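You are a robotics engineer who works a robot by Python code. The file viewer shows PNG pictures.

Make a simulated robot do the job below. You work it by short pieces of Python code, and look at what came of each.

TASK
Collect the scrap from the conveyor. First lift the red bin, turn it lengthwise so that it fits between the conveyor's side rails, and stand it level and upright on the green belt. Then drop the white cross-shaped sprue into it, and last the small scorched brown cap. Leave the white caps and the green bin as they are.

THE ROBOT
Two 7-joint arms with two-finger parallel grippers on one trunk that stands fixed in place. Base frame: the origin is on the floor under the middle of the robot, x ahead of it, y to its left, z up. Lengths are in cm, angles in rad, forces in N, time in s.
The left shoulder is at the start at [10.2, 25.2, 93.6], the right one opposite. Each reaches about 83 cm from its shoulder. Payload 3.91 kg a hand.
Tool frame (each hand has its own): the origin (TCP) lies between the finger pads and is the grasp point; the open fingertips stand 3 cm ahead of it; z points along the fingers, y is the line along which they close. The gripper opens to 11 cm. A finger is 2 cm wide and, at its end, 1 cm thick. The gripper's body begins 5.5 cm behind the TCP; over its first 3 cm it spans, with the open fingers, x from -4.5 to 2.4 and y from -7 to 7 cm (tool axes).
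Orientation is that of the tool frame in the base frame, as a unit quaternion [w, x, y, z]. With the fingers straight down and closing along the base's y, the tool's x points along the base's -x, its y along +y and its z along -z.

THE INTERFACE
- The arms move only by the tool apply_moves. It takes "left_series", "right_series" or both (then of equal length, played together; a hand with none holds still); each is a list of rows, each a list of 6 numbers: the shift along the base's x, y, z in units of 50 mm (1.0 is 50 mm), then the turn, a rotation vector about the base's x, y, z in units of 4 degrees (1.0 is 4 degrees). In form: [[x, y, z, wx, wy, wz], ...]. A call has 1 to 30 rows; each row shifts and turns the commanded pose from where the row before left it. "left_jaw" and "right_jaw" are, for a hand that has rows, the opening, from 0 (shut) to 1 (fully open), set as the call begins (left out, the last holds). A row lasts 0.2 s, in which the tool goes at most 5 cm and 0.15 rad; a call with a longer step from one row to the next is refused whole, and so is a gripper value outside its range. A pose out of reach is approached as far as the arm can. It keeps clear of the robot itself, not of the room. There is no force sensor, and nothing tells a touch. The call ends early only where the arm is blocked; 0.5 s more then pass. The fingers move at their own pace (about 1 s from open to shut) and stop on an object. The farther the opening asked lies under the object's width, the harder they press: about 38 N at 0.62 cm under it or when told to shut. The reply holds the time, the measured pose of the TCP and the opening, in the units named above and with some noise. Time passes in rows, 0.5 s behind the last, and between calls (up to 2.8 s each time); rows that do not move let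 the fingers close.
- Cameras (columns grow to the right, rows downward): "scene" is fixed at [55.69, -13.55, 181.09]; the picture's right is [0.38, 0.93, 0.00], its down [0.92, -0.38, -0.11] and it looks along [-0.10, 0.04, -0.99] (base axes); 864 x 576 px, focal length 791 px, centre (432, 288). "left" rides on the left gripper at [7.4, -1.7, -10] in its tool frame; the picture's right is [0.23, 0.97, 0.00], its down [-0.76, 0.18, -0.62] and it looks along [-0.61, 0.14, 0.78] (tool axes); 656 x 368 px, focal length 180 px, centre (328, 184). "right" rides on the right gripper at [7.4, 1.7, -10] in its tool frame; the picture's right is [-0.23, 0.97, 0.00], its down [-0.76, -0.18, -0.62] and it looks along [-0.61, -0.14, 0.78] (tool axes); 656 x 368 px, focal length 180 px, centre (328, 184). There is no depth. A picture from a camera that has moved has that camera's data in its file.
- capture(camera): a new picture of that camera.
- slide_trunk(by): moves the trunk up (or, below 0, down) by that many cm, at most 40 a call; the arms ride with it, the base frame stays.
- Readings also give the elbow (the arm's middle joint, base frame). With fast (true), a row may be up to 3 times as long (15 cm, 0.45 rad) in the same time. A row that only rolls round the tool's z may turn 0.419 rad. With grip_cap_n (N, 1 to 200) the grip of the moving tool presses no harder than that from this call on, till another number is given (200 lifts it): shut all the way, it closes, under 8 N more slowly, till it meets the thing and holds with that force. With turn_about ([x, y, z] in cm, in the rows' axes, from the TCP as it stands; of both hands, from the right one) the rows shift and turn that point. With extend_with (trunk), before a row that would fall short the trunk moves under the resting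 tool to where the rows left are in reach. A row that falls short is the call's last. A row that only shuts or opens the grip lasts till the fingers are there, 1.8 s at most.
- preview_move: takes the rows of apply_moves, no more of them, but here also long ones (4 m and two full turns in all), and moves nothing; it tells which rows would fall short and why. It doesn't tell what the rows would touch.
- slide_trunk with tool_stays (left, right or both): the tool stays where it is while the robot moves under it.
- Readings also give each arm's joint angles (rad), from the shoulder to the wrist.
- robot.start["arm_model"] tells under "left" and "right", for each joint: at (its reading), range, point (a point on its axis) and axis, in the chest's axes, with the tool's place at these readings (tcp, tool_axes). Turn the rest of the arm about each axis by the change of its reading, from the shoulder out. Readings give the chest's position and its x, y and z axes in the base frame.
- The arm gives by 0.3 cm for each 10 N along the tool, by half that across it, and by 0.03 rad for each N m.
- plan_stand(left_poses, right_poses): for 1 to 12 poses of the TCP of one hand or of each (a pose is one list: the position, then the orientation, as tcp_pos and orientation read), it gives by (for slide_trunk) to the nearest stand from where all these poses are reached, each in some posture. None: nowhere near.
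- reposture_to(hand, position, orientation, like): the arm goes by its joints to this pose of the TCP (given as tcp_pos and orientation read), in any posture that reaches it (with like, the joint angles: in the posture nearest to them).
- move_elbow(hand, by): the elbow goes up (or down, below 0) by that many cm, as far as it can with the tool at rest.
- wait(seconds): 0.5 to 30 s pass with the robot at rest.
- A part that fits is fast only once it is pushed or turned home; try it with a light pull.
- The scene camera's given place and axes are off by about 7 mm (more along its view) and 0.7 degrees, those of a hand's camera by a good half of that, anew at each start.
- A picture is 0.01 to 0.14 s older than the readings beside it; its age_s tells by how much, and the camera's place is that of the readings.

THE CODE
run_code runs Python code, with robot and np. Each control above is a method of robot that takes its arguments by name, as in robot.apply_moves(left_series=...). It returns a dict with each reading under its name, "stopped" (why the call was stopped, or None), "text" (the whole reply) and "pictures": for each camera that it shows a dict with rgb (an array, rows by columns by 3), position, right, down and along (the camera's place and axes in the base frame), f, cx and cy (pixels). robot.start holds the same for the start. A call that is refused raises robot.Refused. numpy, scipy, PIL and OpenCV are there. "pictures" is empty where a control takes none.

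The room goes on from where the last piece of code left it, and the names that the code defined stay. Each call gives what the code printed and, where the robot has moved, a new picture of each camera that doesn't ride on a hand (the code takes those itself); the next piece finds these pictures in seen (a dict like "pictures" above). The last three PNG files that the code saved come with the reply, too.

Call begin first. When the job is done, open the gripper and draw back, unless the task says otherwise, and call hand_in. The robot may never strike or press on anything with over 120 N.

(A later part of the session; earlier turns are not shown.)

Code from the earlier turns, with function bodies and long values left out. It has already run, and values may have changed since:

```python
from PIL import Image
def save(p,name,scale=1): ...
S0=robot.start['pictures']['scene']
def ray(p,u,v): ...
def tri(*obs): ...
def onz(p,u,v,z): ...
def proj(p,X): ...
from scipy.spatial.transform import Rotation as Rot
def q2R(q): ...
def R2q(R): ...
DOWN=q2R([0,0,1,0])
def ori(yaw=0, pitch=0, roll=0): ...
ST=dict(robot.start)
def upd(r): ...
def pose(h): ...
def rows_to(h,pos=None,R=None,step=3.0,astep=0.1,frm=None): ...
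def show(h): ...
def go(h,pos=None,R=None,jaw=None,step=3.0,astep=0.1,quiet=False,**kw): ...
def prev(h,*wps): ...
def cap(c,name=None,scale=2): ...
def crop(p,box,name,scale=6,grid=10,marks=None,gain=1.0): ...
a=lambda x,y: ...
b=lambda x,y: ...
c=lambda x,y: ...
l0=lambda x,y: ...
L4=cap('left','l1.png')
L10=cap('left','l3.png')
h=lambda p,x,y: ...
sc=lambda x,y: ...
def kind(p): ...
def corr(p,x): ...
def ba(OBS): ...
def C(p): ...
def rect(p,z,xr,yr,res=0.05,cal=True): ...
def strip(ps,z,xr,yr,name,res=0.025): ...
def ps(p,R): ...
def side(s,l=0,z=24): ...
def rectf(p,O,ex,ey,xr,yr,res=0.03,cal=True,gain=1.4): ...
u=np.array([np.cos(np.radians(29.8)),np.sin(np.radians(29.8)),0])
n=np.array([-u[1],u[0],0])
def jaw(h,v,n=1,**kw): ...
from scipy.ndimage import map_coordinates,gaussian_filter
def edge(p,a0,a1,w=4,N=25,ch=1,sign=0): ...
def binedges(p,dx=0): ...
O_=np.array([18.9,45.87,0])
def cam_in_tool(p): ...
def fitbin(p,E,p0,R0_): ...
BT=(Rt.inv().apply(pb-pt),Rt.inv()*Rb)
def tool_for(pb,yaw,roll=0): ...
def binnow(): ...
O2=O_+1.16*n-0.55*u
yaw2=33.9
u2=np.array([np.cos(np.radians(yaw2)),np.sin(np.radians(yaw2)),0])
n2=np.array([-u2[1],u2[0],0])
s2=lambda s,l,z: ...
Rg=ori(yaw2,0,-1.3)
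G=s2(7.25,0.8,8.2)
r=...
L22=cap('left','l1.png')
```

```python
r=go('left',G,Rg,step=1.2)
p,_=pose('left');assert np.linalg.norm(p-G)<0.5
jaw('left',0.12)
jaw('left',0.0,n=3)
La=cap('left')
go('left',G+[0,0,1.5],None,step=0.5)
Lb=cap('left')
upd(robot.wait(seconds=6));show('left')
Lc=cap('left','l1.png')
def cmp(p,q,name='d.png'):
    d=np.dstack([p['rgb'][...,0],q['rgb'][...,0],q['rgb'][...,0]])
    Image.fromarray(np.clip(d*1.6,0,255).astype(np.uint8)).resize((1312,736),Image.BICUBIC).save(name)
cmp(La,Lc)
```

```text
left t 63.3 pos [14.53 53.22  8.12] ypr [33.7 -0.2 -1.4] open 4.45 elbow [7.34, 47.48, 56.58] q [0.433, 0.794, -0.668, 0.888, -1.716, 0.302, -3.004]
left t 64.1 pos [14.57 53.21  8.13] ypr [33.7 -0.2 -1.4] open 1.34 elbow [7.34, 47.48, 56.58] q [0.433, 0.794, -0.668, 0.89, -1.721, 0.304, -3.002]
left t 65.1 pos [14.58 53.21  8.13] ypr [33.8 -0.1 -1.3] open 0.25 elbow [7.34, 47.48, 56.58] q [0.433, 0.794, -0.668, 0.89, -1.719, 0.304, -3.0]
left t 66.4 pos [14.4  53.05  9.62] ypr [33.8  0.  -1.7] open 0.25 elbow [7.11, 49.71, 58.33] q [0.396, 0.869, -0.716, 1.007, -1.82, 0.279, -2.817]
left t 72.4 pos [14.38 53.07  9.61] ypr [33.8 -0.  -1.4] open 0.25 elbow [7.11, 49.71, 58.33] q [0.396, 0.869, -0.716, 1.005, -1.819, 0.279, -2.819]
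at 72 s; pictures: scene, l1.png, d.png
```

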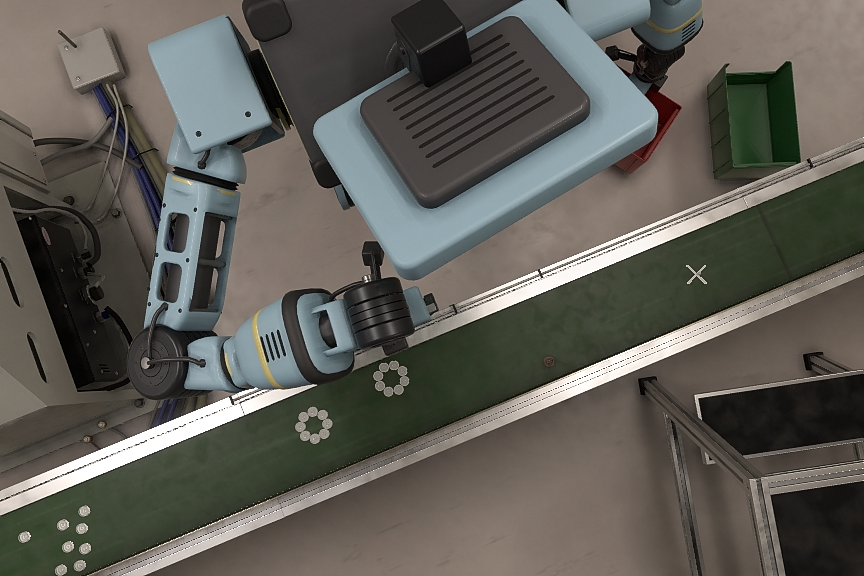

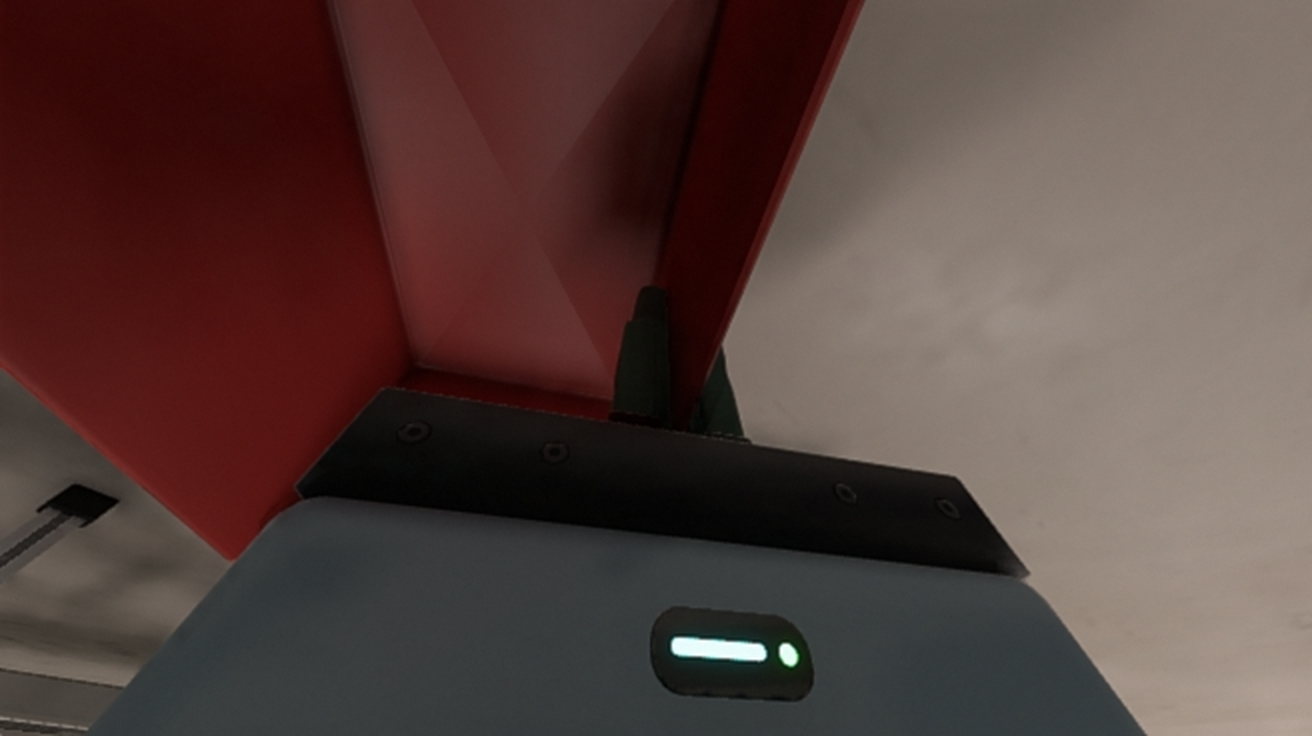

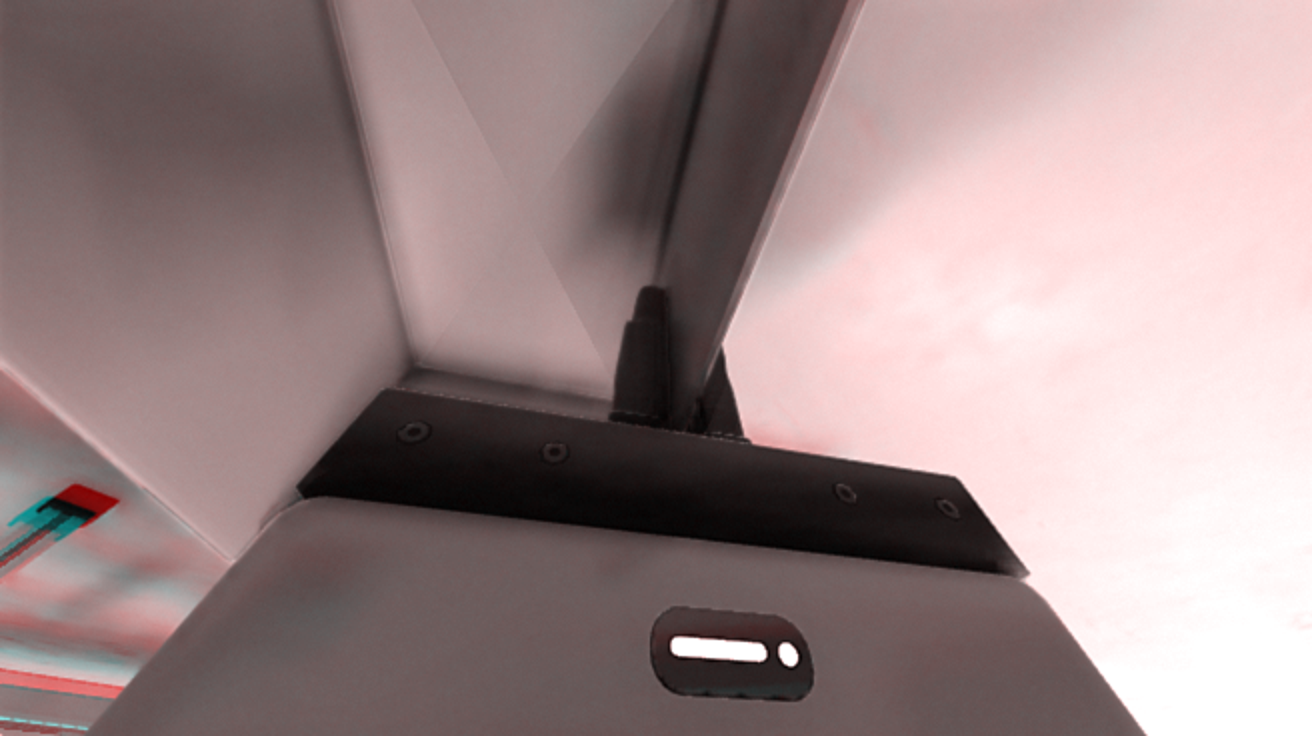

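```python
def binedges2(p):
    return {'Lrim':edge(p,(859,10),(742,300),5),'Rrim':edge(p,(12,375),(215,545),6),
     'Rfl':edge(p,(334,10),(408,345),3.5,ch=1),'Lfl':edge(p,(719,10),(663,240),3.5),'Bfl':edge(p,(430,369),(560,391),4,N=10)}
def inhand(p,quiet=False):
    pt,Rt=cam_in_tool(p)
    pb,Rb,e=fitbin(p,binedges2(p),pt+Rt.apply([0.8,-7.05,8.35]),Rt*BT[1])
    B=(Rt.inv().apply(pb-pt),Rt.inv()*Rb)
    if not quiet: print('  in tool',B[0].round(2),(DOWN*B[1]).as_euler('ZYX',degrees=True).round(2),'rms',round(e,2),'world',pb.round(2),Rb.as_euler('ZYX',degrees=True).round(2))
    return B
inhand(La);inhand(Lb);BT=inhand(Lc)
def carry(pos,R,step=0.8,astep=0.04):
    r=go('left',pos,R,step=step,astep=astep)
    assert ST['left_opening']>0.15,'lost'
    assert np.linalg.norm(pose('left')[0]-pos)<0.8,'short'
    p=cap('left');B=inhand(p)
    assert np.linalg.norm(B[0]-BT[0])<0.4,'shifted'
    return p
for z,yw in((13,35),(17,37),(22,40),(28,44)):
    p=carry(np.array([G[0]+(z-9)*0.25,G[1]+(z-9)*0.05,z]),ori(yw,0,-1.3))
save(p,'l1.png',2)
```

```text
in tool [ 0.96 -7.05  8.39] [-0.17 -0.2   1.35] rms 1.25 world [ 1.778e+01  4.681e+01 -3.000e-02] [33.76 -0.36  0.13]
  in tool [ 0.96 -7.05  8.4 ] [-0.23 -0.27  1.35] rms 1.39 world [17.58 46.59  1.57] [33.53 -0.28 -0.15]
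  in tool [ 0.99 -7.04  8.41] [-0.22 -0.34  1.3 ] rms 1.39 world [17.53 46.58  1.54] [33.52 -0.33 -0.16]
left t 73.8 pos [15.45 53.27 13.07] ypr [34.9  0.1 -1.3] open 0.25 elbow [6.33, 51.61, 61.67] q [0.295, 0.972, -0.639, 1.213, -2.054, 0.328, -2.51]
  in tool [ 0.99 -7.05  8.41] [-0.31 -0.41  1.3 ] rms 1.31 world [18.72 46.73  4.98] [34.68 -0.4  -0.17]
left t 75.5 pos [16.36 53.43 16.98] ypr [37.  -0.1 -1.5] open 0.25 elbow [5.74, 53.9, 65.09] q [0.168, 1.075, -0.536, 1.398, -2.162, 0.37, -2.307]
  in tool [ 0.97 -7.04  8.41] [-0.33 -0.37  1.37] rms 1.35 world [19.99 47.12  8.84] [36.74 -0.44 -0.13]
left t 77.1 pos [17.83 53.57 22.07] ypr [39.6  0.1 -1.4] open 0.25 elbow [6.79, 55.93, 69.83] q [-0.014, 1.222, -0.394, 1.602, -2.232, 0.403, -2.077]
  in tool [ 0.96 -7.03  8.4 ] [-0.29 -0.36  1.43] rms 2.08 world [21.62 47.55 13.93] [39.36 -0.2   0.12]
left t 79.3 pos [19.16 54.09 28.  ] ypr [44.1 -0.1 -1. ] open 0.25 elbow [11.16, 58.3, 76.47] q [-0.515, 1.461, -0.01, 1.792, -2.358, 0.325, -1.669]
  in tool [ 0.95 -7.04  8.45] [-0.4  -0.52  1.29] rms 1.57 world [23.53 48.4  19.64] [43.58 -0.51  0.14]
at 79 s; pictures: scene, l1.png
```

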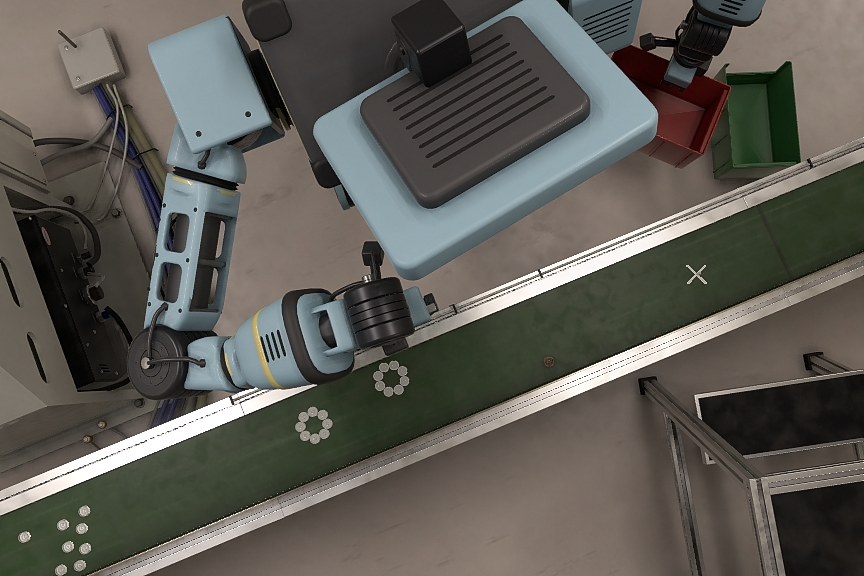

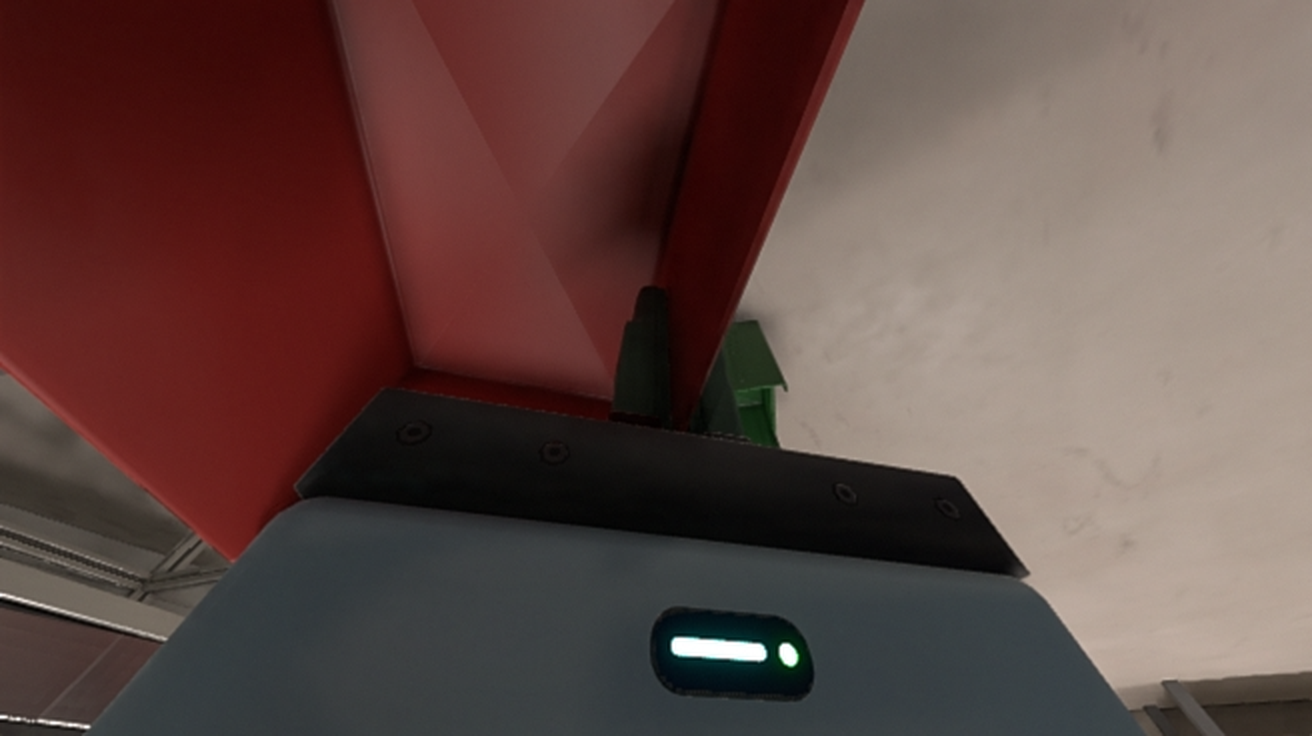

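```python
W=[([20,54.5,35],50),([21,55,42],57),([22,55,50],65),([24,55,57],73)]
r=prev('left',*[(np.array(w,float),ori(y,0,-1.3)) for w,y in W],tool_for([45,58,49],90),tool_for([57.0,60,48.5],90),tool_for([57.43,60,40],90))
assert 'every row' in r['text']
for w,y in W:
    p=carry(np.array(w,float),ori(y,0,-1.3))
save(p,'l1.png',2)
```

```text
9 every row is in reach
left t 81.8 pos [19.92 54.64 35.08] ypr [50.3  0.2 -1.2] open 0.25 elbow [1.06, 55.65, 79.25] q [-0.841, 1.136, 0.642, 1.984, -2.068, 0.658, -2.063]
  in tool [ 0.92 -7.06  8.56] [-0.63 -1.18  0.95] rms 1.57 world [24.91 49.4  26.59] [49.63 -1.14 -0.2 ]
left t 84.0 pos [21.01 54.86 42.01] ypr [56.8 -0.2 -1.6] open 0.25 elbow [-4.18, 53.25, 79.25] q [-0.801, 0.927, 0.888, 2.126, -1.96, 0.944, -2.129]
  in tool [ 0.75 -7.05  8.55] [-0.54 -0.27  1.17] rms 1.21 world [26.72 50.44 33.65] [56.13 -0.47 -0.49]
left t 86.6 pos [21.94 55.   50.  ] ypr [65.2  0.1 -1.2] open 0.25 elbow [-6.38, 51.48, 80.79] q [-0.85, 0.827, 1.183, 2.251, -1.81, 1.173, -2.033]
  in tool [ 0.88 -7.02  8.36] [-0.19  0.11  1.64] rms 1.76 world [28.07 51.33 41.91] [6.49e+01 3.00e-02 5.10e-01]
left t 88.9 pos [24.18 55.1  56.85] ypr [72.8  0.2 -1.3] open 0.25 elbow [-6.56, 51.63, 80.17] q [-0.766, 0.824, 1.393, 2.288, -1.677, 1.421, -1.894]
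  in tool [ 0.99 -7.    8.53] [-0.32 -0.66  1.26] rms 1.05 world [30.7  52.11 48.49] [72.53 -0.48 -0.08]
at 89 s; pictures: scene, l1.png
```

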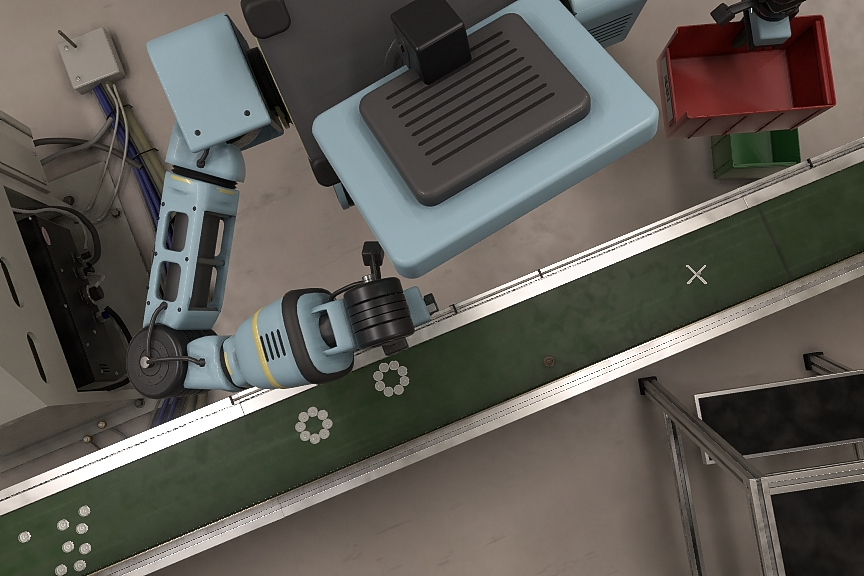

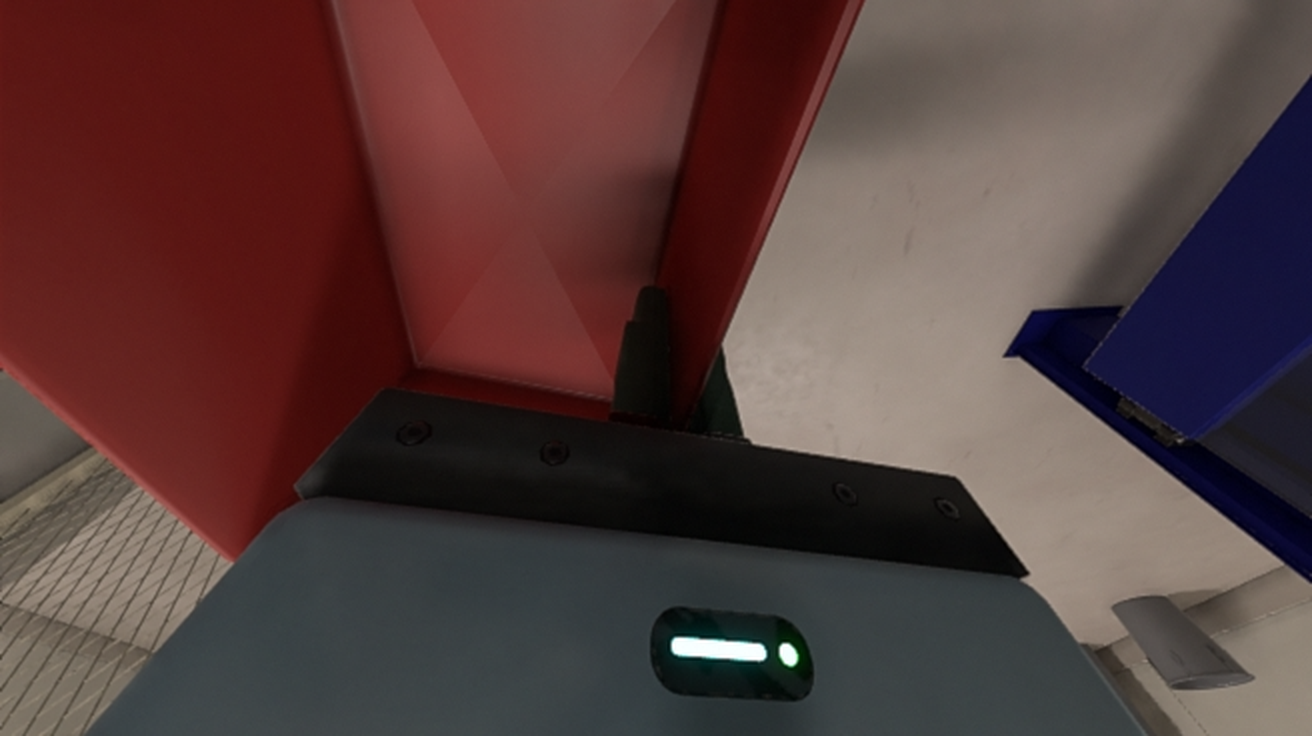

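```python
BT=(np.array([0.94,-7.05,8.39]),DOWN.inv()*Rot.from_euler('ZYX',[-0.1,-0.15,1.3],degrees=True))
def edgex(p,y,x0,x1,z=40.0,sign=-1):
    a_=rect(p,z,(x0,x1),(y-1,y+1),0.02).astype(float).mean(2).mean(0)
    g=np.gradient(gaussian_filter(a_,3))*sign
    return round(x0+0.02*np.argmax(g),2)
for nm,p,ys in(('L4',L4,(15,25,35,45,55,65,75,85)),('L10',L10,(-10,0,10,20,35,60,70)),('S0',S0,(-70,-50,-30,25,35,45,55,65))):
    print(nm,[(y,edgex(p,y,49.3,51)) for y in ys])
for pb_,yw in(([40,55,48.5],82),([50,58,48.5],90),([57.0,60,47],90)):
    p=carry(*tool_for(pb_,yw))
binnow();save(p,'l1.png',2)
```

```text
L4 [(15, np.float64(49.96)), (25, np.float64(50.0)), (35, np.float64(50.04)), (45, np.float64(50.1)), (55, np.float64(50.16)), (65, np.float64(50.16)), (75, np.float64(50.18)), (85, np.float64(50.22))]
L10 [(-10, np.float64(49.68)), (0, np.float64(49.7)), (10, np.float64(49.72)), (20, np.float64(49.76)), (35, np.float64(49.8)), (60, np.float64(49.86)), (70, np.float64(49.88))]
S0 [(-70, np.float64(49.76)), (-50, np.float64(49.8)), (-30, np.float64(49.82)), (25, np.float64(49.94)), (35, np.float64(49.94)), (45, np.float64(49.96)), (55, np.float64(50.0)), (65, np.float64(50.0))]
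left t 91.8 pos [32.81 56.77 56.87] ypr [82.3 -0.1 -1.5] open 0.25 elbow [1.67, 56.26, 79.46] q [-0.707, 1.108, 1.372, 2.105, -1.669, 1.435, -1.627]
  in tool [ 1.06 -6.99  8.42] [-0.12 -0.75  1.42] rms 1.09 world [39.66 54.89 48.61] [ 8.211e+01 -9.200e-01 -5.000e-02]
left t 94.8 pos [42.9  59.04 56.6 ] ypr [90.3  0.1 -1.4] open 0.25 elbow [12.08, 58.65, 79.93] q [-0.654, 1.422, 1.314, 1.794, -1.62, 1.41, -1.485]
  in tool [ 1.11 -6.95  8.36] [ 0.18 -0.62  1.61] rms 2.3 world [50.02 58.12 48.36] [90.41 -0.52  0.23]
left t 97.1 pos [49.9  60.89 55.31] ypr [89.8  0.2 -0.9] open 0.25 elbow [19.55, 58.39, 80.72] q [-0.656, 1.653, 1.25, 1.496, -1.541, 1.349, -1.573]
  in tool [ 1.08 -6.96  8.35] [ 0.02 -0.47  1.75] rms 1.94 world [56.92 59.9  46.98] [89.75 -0.17  0.79]
bin [57.08 59.89 47.03] [89.74  0.09  0.41]
at 97 s; pictures: scene, l1.png
```

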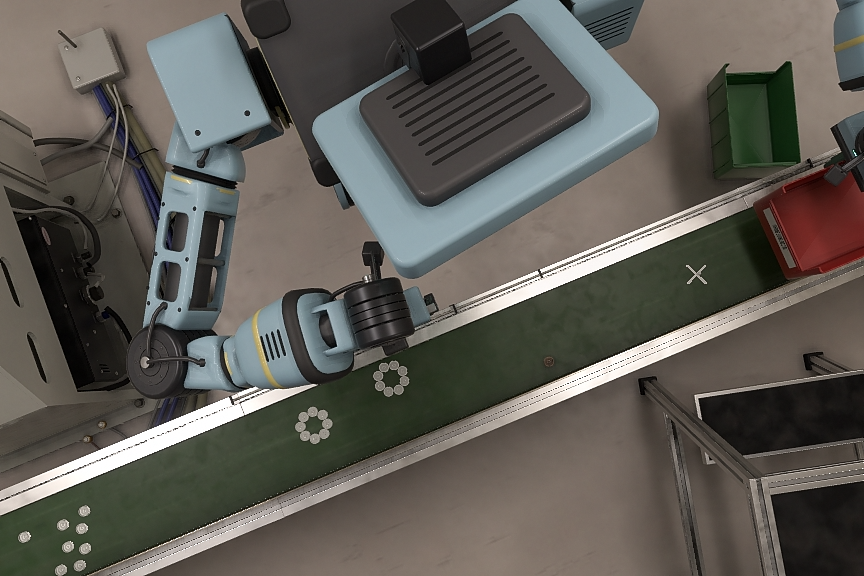

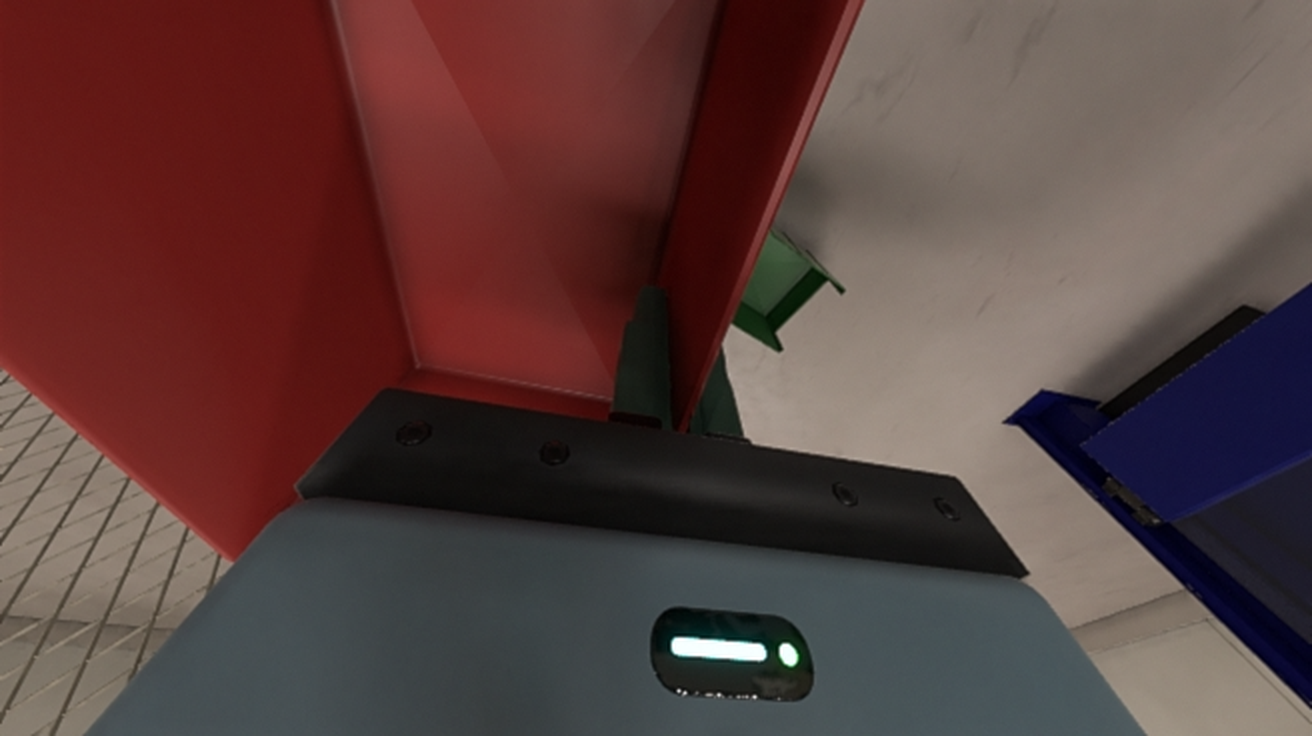

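```python
def avg(h='left',k=4):
    ps_=[];qs=[]
    for i in range(k):
        upd(robot.wait(seconds=0.5));p,R=pose(h);ps_.append(p);qs.append(R)
    p=np.mean(ps_,0);R=Rot.concatenate(qs).mean()
    ST[h+'_tcp_pos']=list(p.round(3));ST[h+'_orientation']=R2q(R)
    return p,R
avg();binnow()
go('left',*tool_for([57.1,60,45.6],89.9),step=0.5,quiet=True);avg();binnow()
go('left',*tool_for([57.15,60,41.6],89.9),step=0.5,quiet=True);avg();binnow();show('left')
p=cap('left');inhand(p)
S2=cap('scene')
crop(S2,(740,150,864,310),'a.png',6,gain=1.4)
Image.fromarray(rectf(S2,[0,48.5,0],[1,0,0],[0,0,-1],(45,70),(-56,-37),0.025)).save('b.png')
```

```text
bin [57.06 59.88 47.05] [89.74  0.09  0.41]
bin [57.08 59.95 45.5 ] [ 8.974e+01 -7.000e-02 -2.400e-01]
bin [57.11 60.29 41.83] [ 9.022e+01  1.800e-01 -8.000e-02]
left t 106.2 pos [49.86  61.238 50.038] ypr [90.3  0.3 -1.4] open 0.25 elbow [20.63, 57.69, 79.87] q [-0.733, 1.695, 1.161, 1.447, -1.511, 1.176, -1.58]
  in tool [ 1.05 -6.95  8.35] [ 0.12 -0.51  1.71] rms 1.86 world [56.98 60.28 41.83] [90.37 -0.22  0.32]
at 106 s; pictures: scene, a.png, b.png
```

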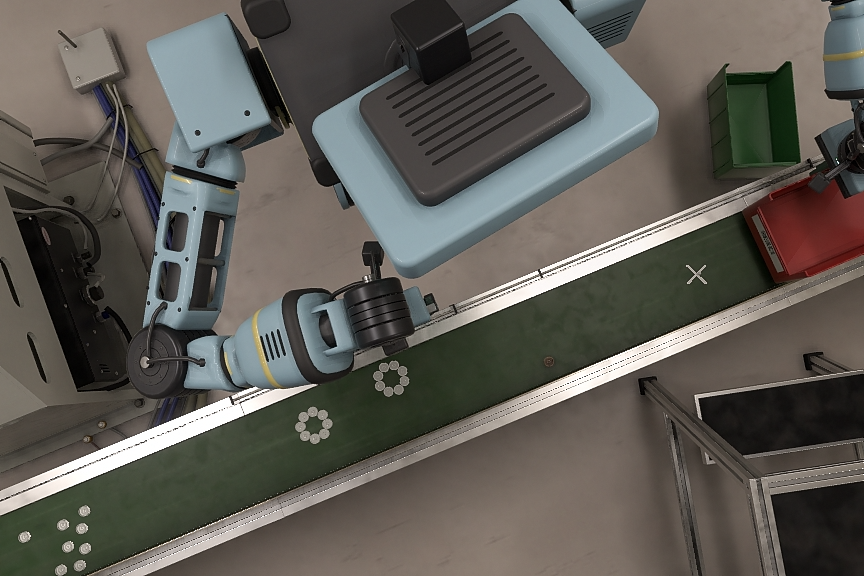

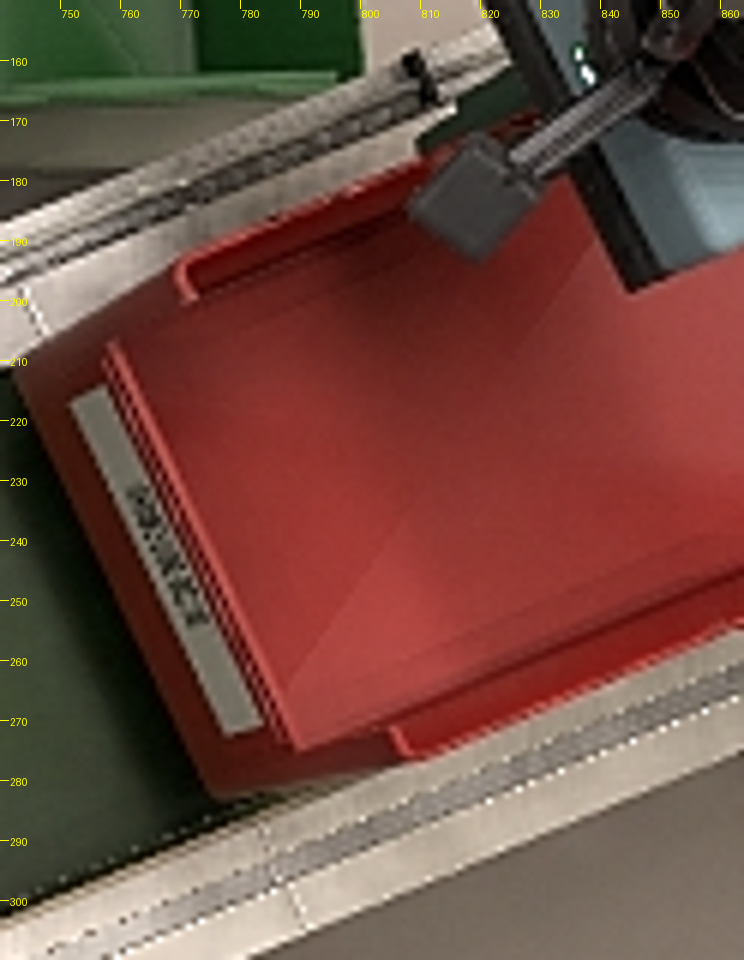

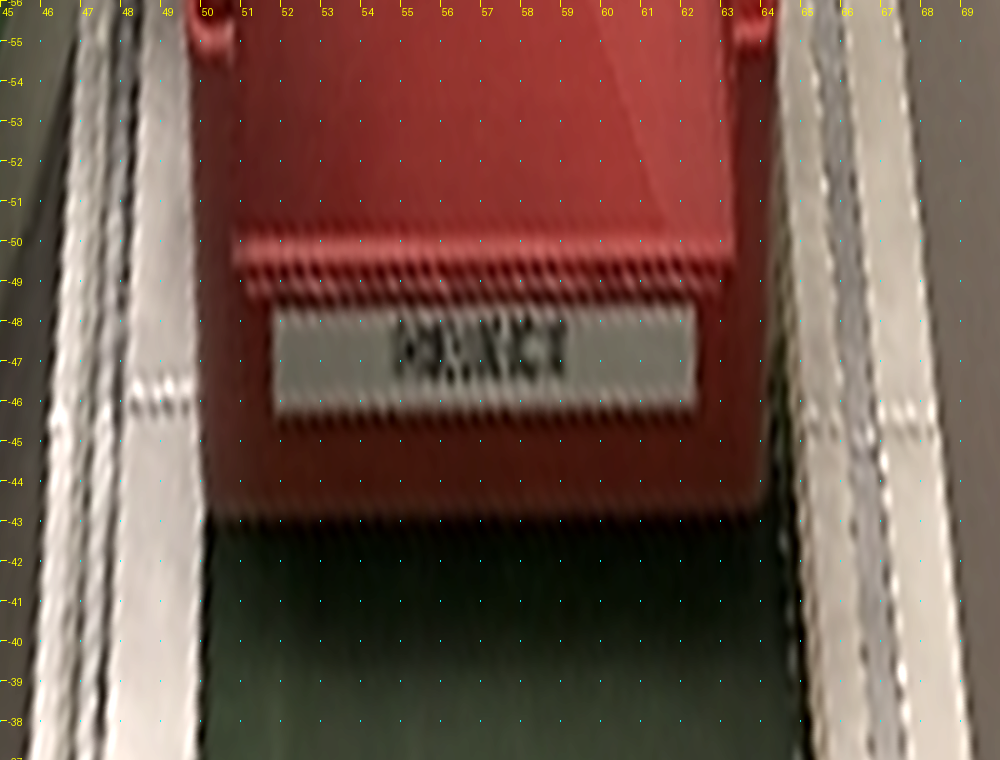

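```python
go('left',*tool_for([57.43,60.2,41.0],89.9),step=0.3,quiet=True);avg();binnow();show('left')
S2=cap('scene')
Image.fromarray(rectf(S2,[0,49,0],[1,0,0],[0,0,-1],(45,70),(-54,-37),0.025)).save('b.png')
```

```text
bin [57.34 60.02 40.77] [89.58 -0.16  0.  ]
left t 109.2 pos [50.108 61.    49.   ] ypr [89.7 -0.  -1.3] open 0.25 elbow [20.87, 57.82, 79.48] q [-0.841, 1.712, 1.253, 1.429, -1.524, 1.164, -1.583]
at 109 s; pictures: scene, b.png
```

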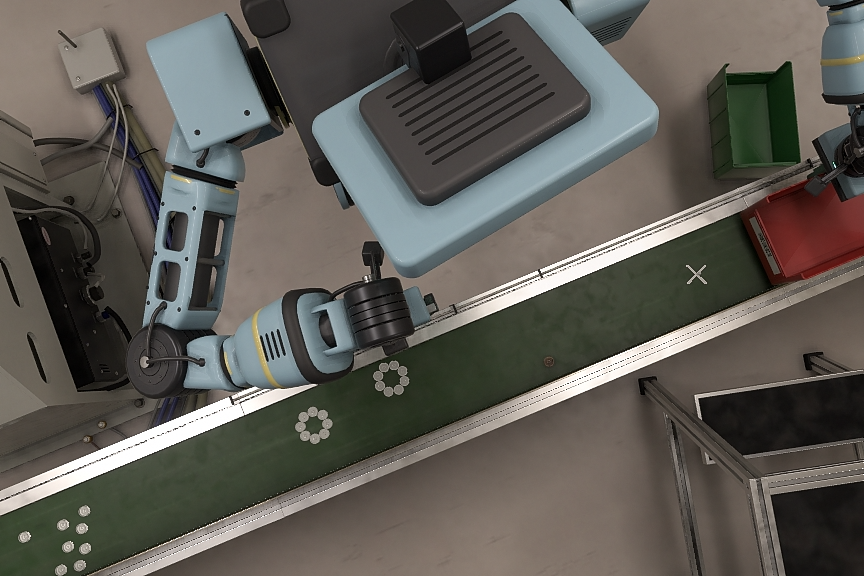

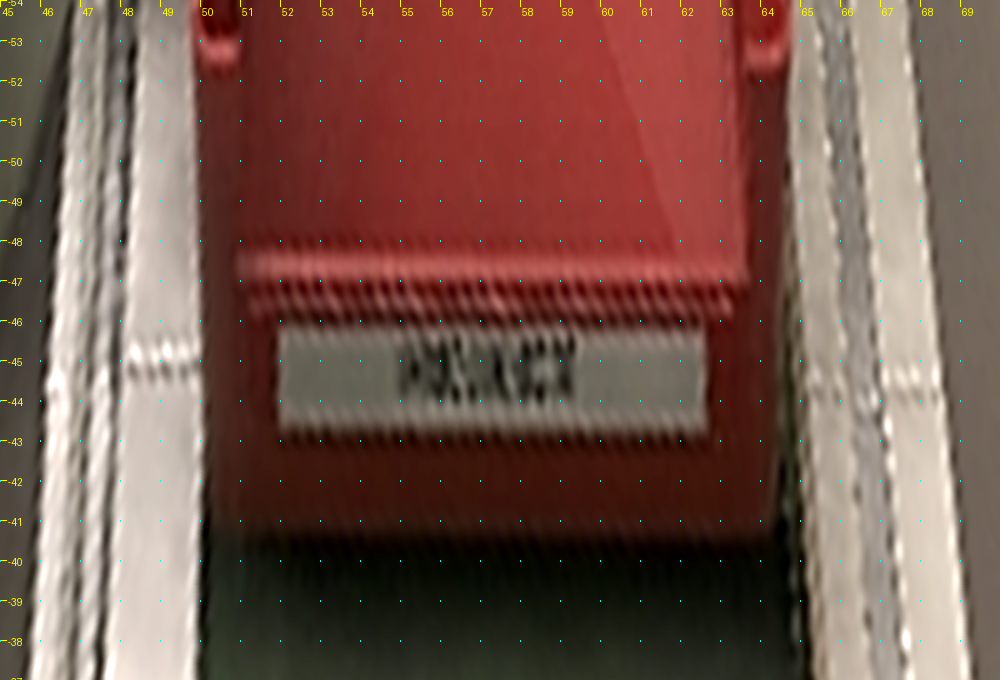

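```python
def rel(h,d=(0,0,0),w=(0,0,0),n=1,**kw):
    row=list(map(float,np.r_[np.array(d)/n/5,np.array(w)/n/4]))
    r=upd(robot.apply_moves(**{h+'_series':[row]*n},**kw))
    if r['stopped']: print('STOPPED',r['stopped'])
    return r
rel('left',(0.1,0,0),(0,0,0.25),2);avg(k=3);binnow()
rel('left',(0,0,-0.45),n=3);avg(k=3);binnow()
rel('left',(0,0,-0.35),n=3);avg(k=3);binnow();show('left')
p=cap('left');inhand(p)
S2=cap('scene')
Image.fromarray(rectf(S2,[0,49,0],[1,0,0],[0,0,-1],(45,70),(-54,-37),0.025)).save('b.png')
```

```text
bin [57.5  60.25 40.98] [9.039e+01 1.000e-02 1.700e-01]
bin [57.36 60.24 40.46] [9.039e+01 1.000e-02 1.700e-01]
bin [57.44 60.28 39.99] [9.039e+01 1.000e-02 1.700e-01]
left t 116.6 pos [50.22  61.18  48.237] ypr [90.5  0.2 -1.1] open 0.25 elbow [21.68, 57.81, 79.31] q [-0.852, 1.724, 1.239, 1.41, -1.51, 1.141, -1.585]
  in tool [ 1.05 -6.94  8.34] [ 0.13 -0.47  1.79] rms 1.85 world [57.36 60.22 40.11] [90.32 -0.33  0.5 ]
at 117 s; pictures: scene, b.png
```

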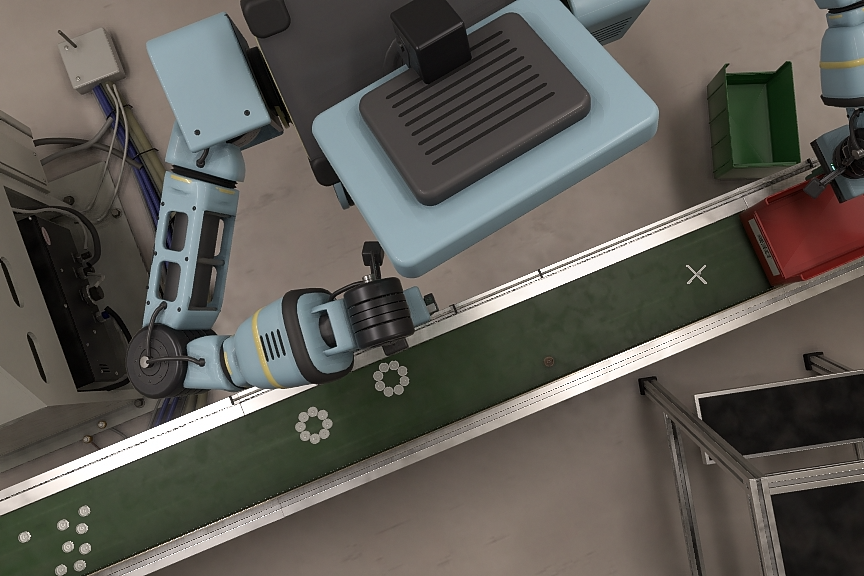

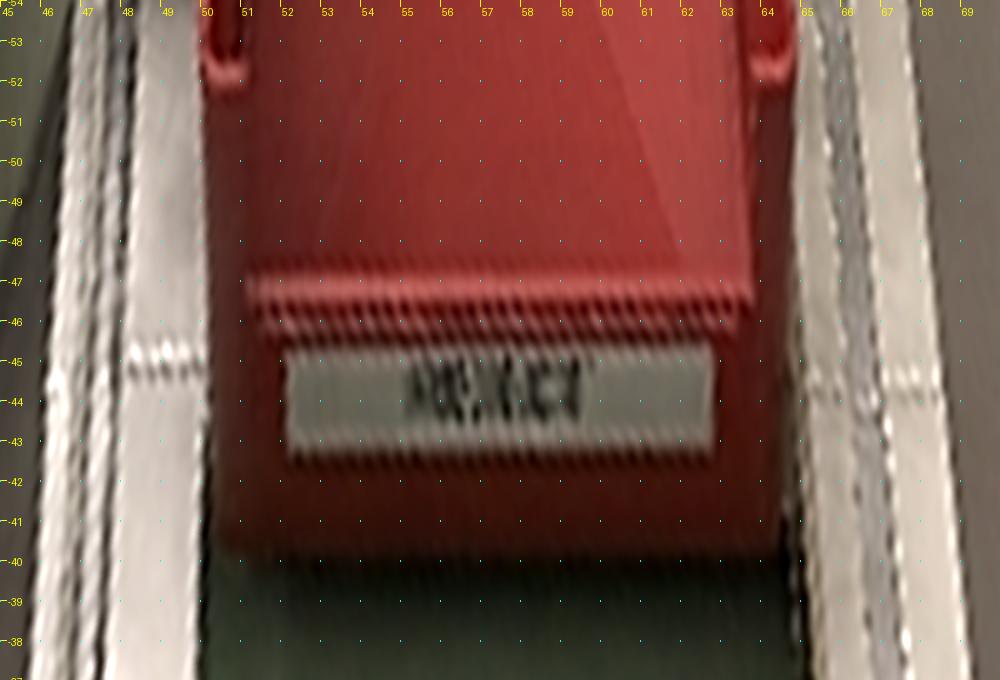

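```python
rel('left',(0,0,-0.2),(0,0,-0.15),n=2);avg(k=3);binnow();show('left')
pa=cap('left');inhand(pa);Sa=cap('scene')
jaw('left',0.2,n=2)
pb_=cap('left');inhand(pb_);Sb=cap('scene')
cmp(pa,pb_)
Image.fromarray(np.vstack([rectf(s,[0,49,0],[1,0,0],[0,0,-1],(45,70),(-54,-38),0.03) for s in (Sa,Sb)])).save('b.png')
```

```text
bin [57.55 60.13 40.01] [89.8  -0.26  0.  ]
left t 119.0 pos [50.31  61.063 48.24 ] ypr [89.9 -0.1 -1.3] open 0.25 elbow [21.62, 57.59, 79.3] q [-0.852, 1.728, 1.236, 1.408, -1.515, 1.138, -1.588]
  in tool [ 1.04 -6.95  8.35] [ 0.14 -0.5   1.7 ] rms 1.78 world [57.38 60.08 40.08] [89.88 -0.7   0.43]
left t 119.7 pos [50.33 61.07 48.25] ypr [89.8 -0.2 -1.3] open 2.16 elbow [21.62, 57.59, 79.3] q [-0.852, 1.728, 1.236, 1.408, -1.515, 1.136, -1.588]
  in tool [ 1.03 -6.94  8.38] [ 0.12 -0.51  1.63] rms 4.37 world [57.39 60.09 40.06] [89.87 -0.72  0.34]
at 120 s; pictures: scene, d.png, b.png
```

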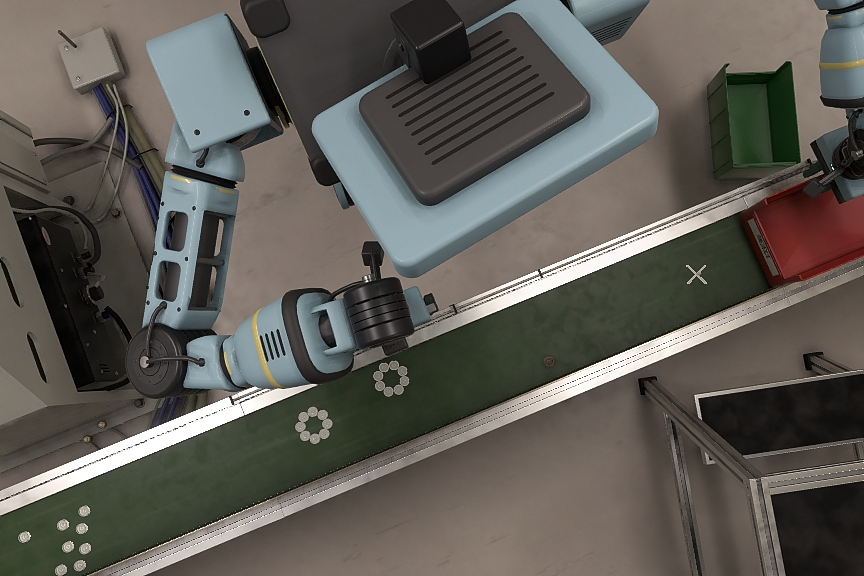

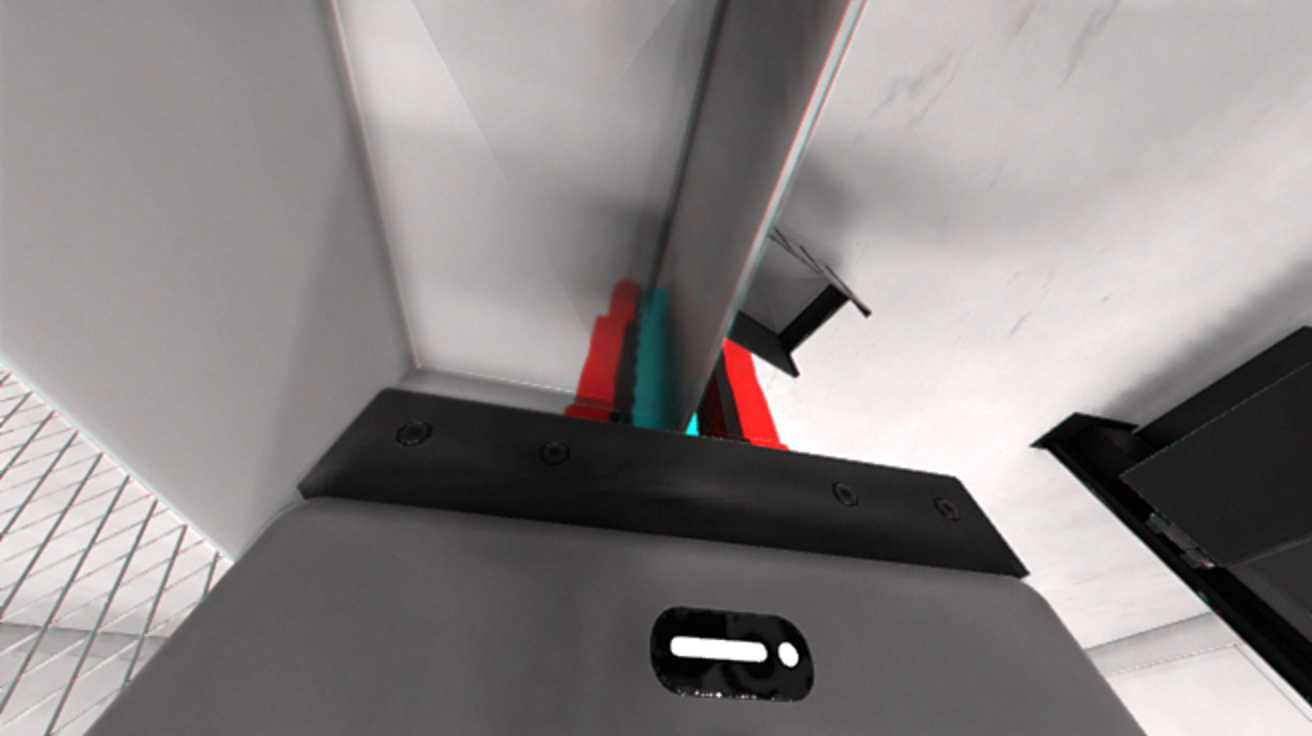

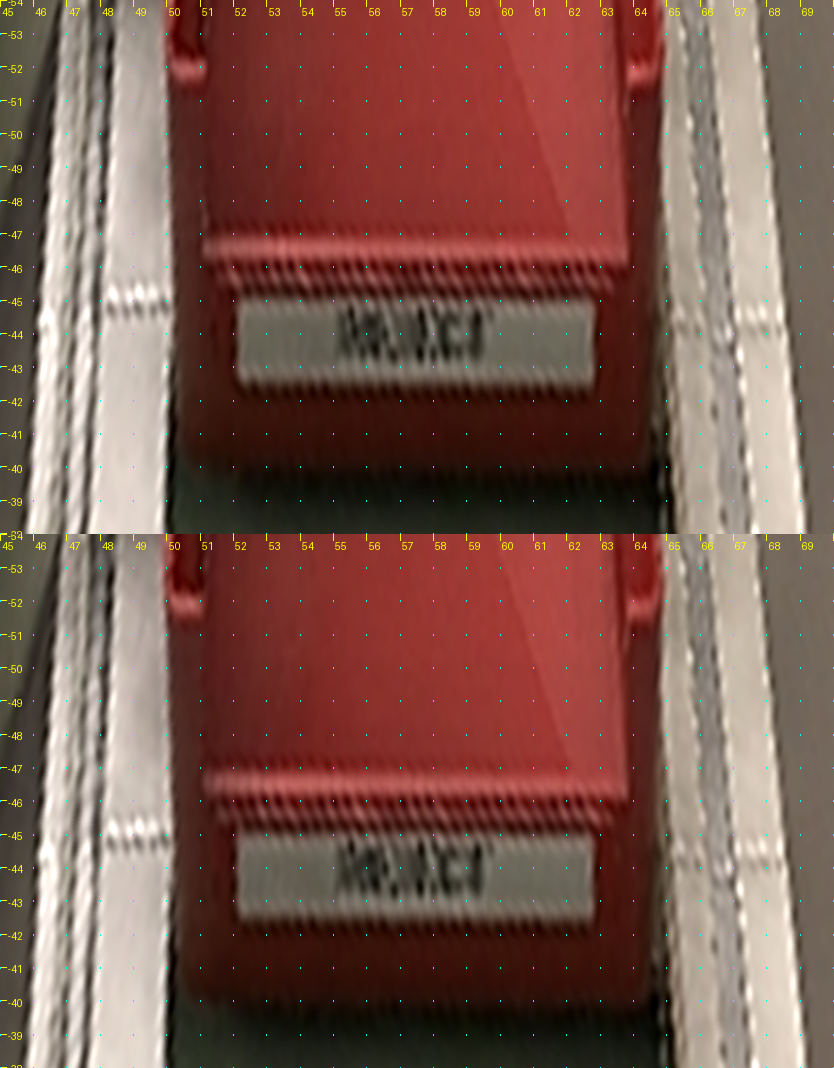

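```python
jaw('left',0.36)
p0,R0_=pose('left')
go('left',p0+[-0.2,0,11],None,step=1.2)
go('left',[42,61,60],ori(90,15),jaw=1.0)
V1=cap('left','l1.png')
go('left',[55,58,63],ori(90,15))
V2=cap('left','l2.png')
go('left',[55.7,40,54],ori(90,0))
V3=cap('left','l3.png')
```

```text
left t 120.3 pos [50.32 61.07 48.25] ypr [89.8 -0.2 -1.3] open 3.96 elbow [21.62, 57.59, 79.3] q [-0.852, 1.728, 1.236, 1.408, -1.513, 1.136, -1.588]
left t 122.8 pos [50.14 61.03 59.1 ] ypr [89.8 -0.2 -1.3] open 3.96 elbow [19.03, 58.32, 80.9] q [-0.613, 1.639, 1.316, 1.511, -1.555, 1.452, -1.567]
left t 123.7 pos [41.81 60.91 60.17] ypr [89.8 15.2  0.1] open 11.02 elbow [11.87, 58.49, 79.57] q [-0.552, 1.421, 1.316, 1.573, -1.34, 1.573, -1.721]
left t 125.2 pos [55.07 58.04 63.11] ypr [90.  15.2  0.2] open 11.02 elbow [25.07, 56.63, 82.67] q [-0.529, 1.831, 1.269, 1.208, -1.225, 1.564, -1.691]
left t 127.0 pos [56.02 40.09 53.65] ypr [90.6  0.1 -0.2] open 11.02 elbow [29.96, 54.42, 81.42] q [-0.656, 1.99, 1.178, 1.768, -1.583, 1.274, -0.953]
at 127 s; pictures: scene, l1.png, l2.png, l3.png
```

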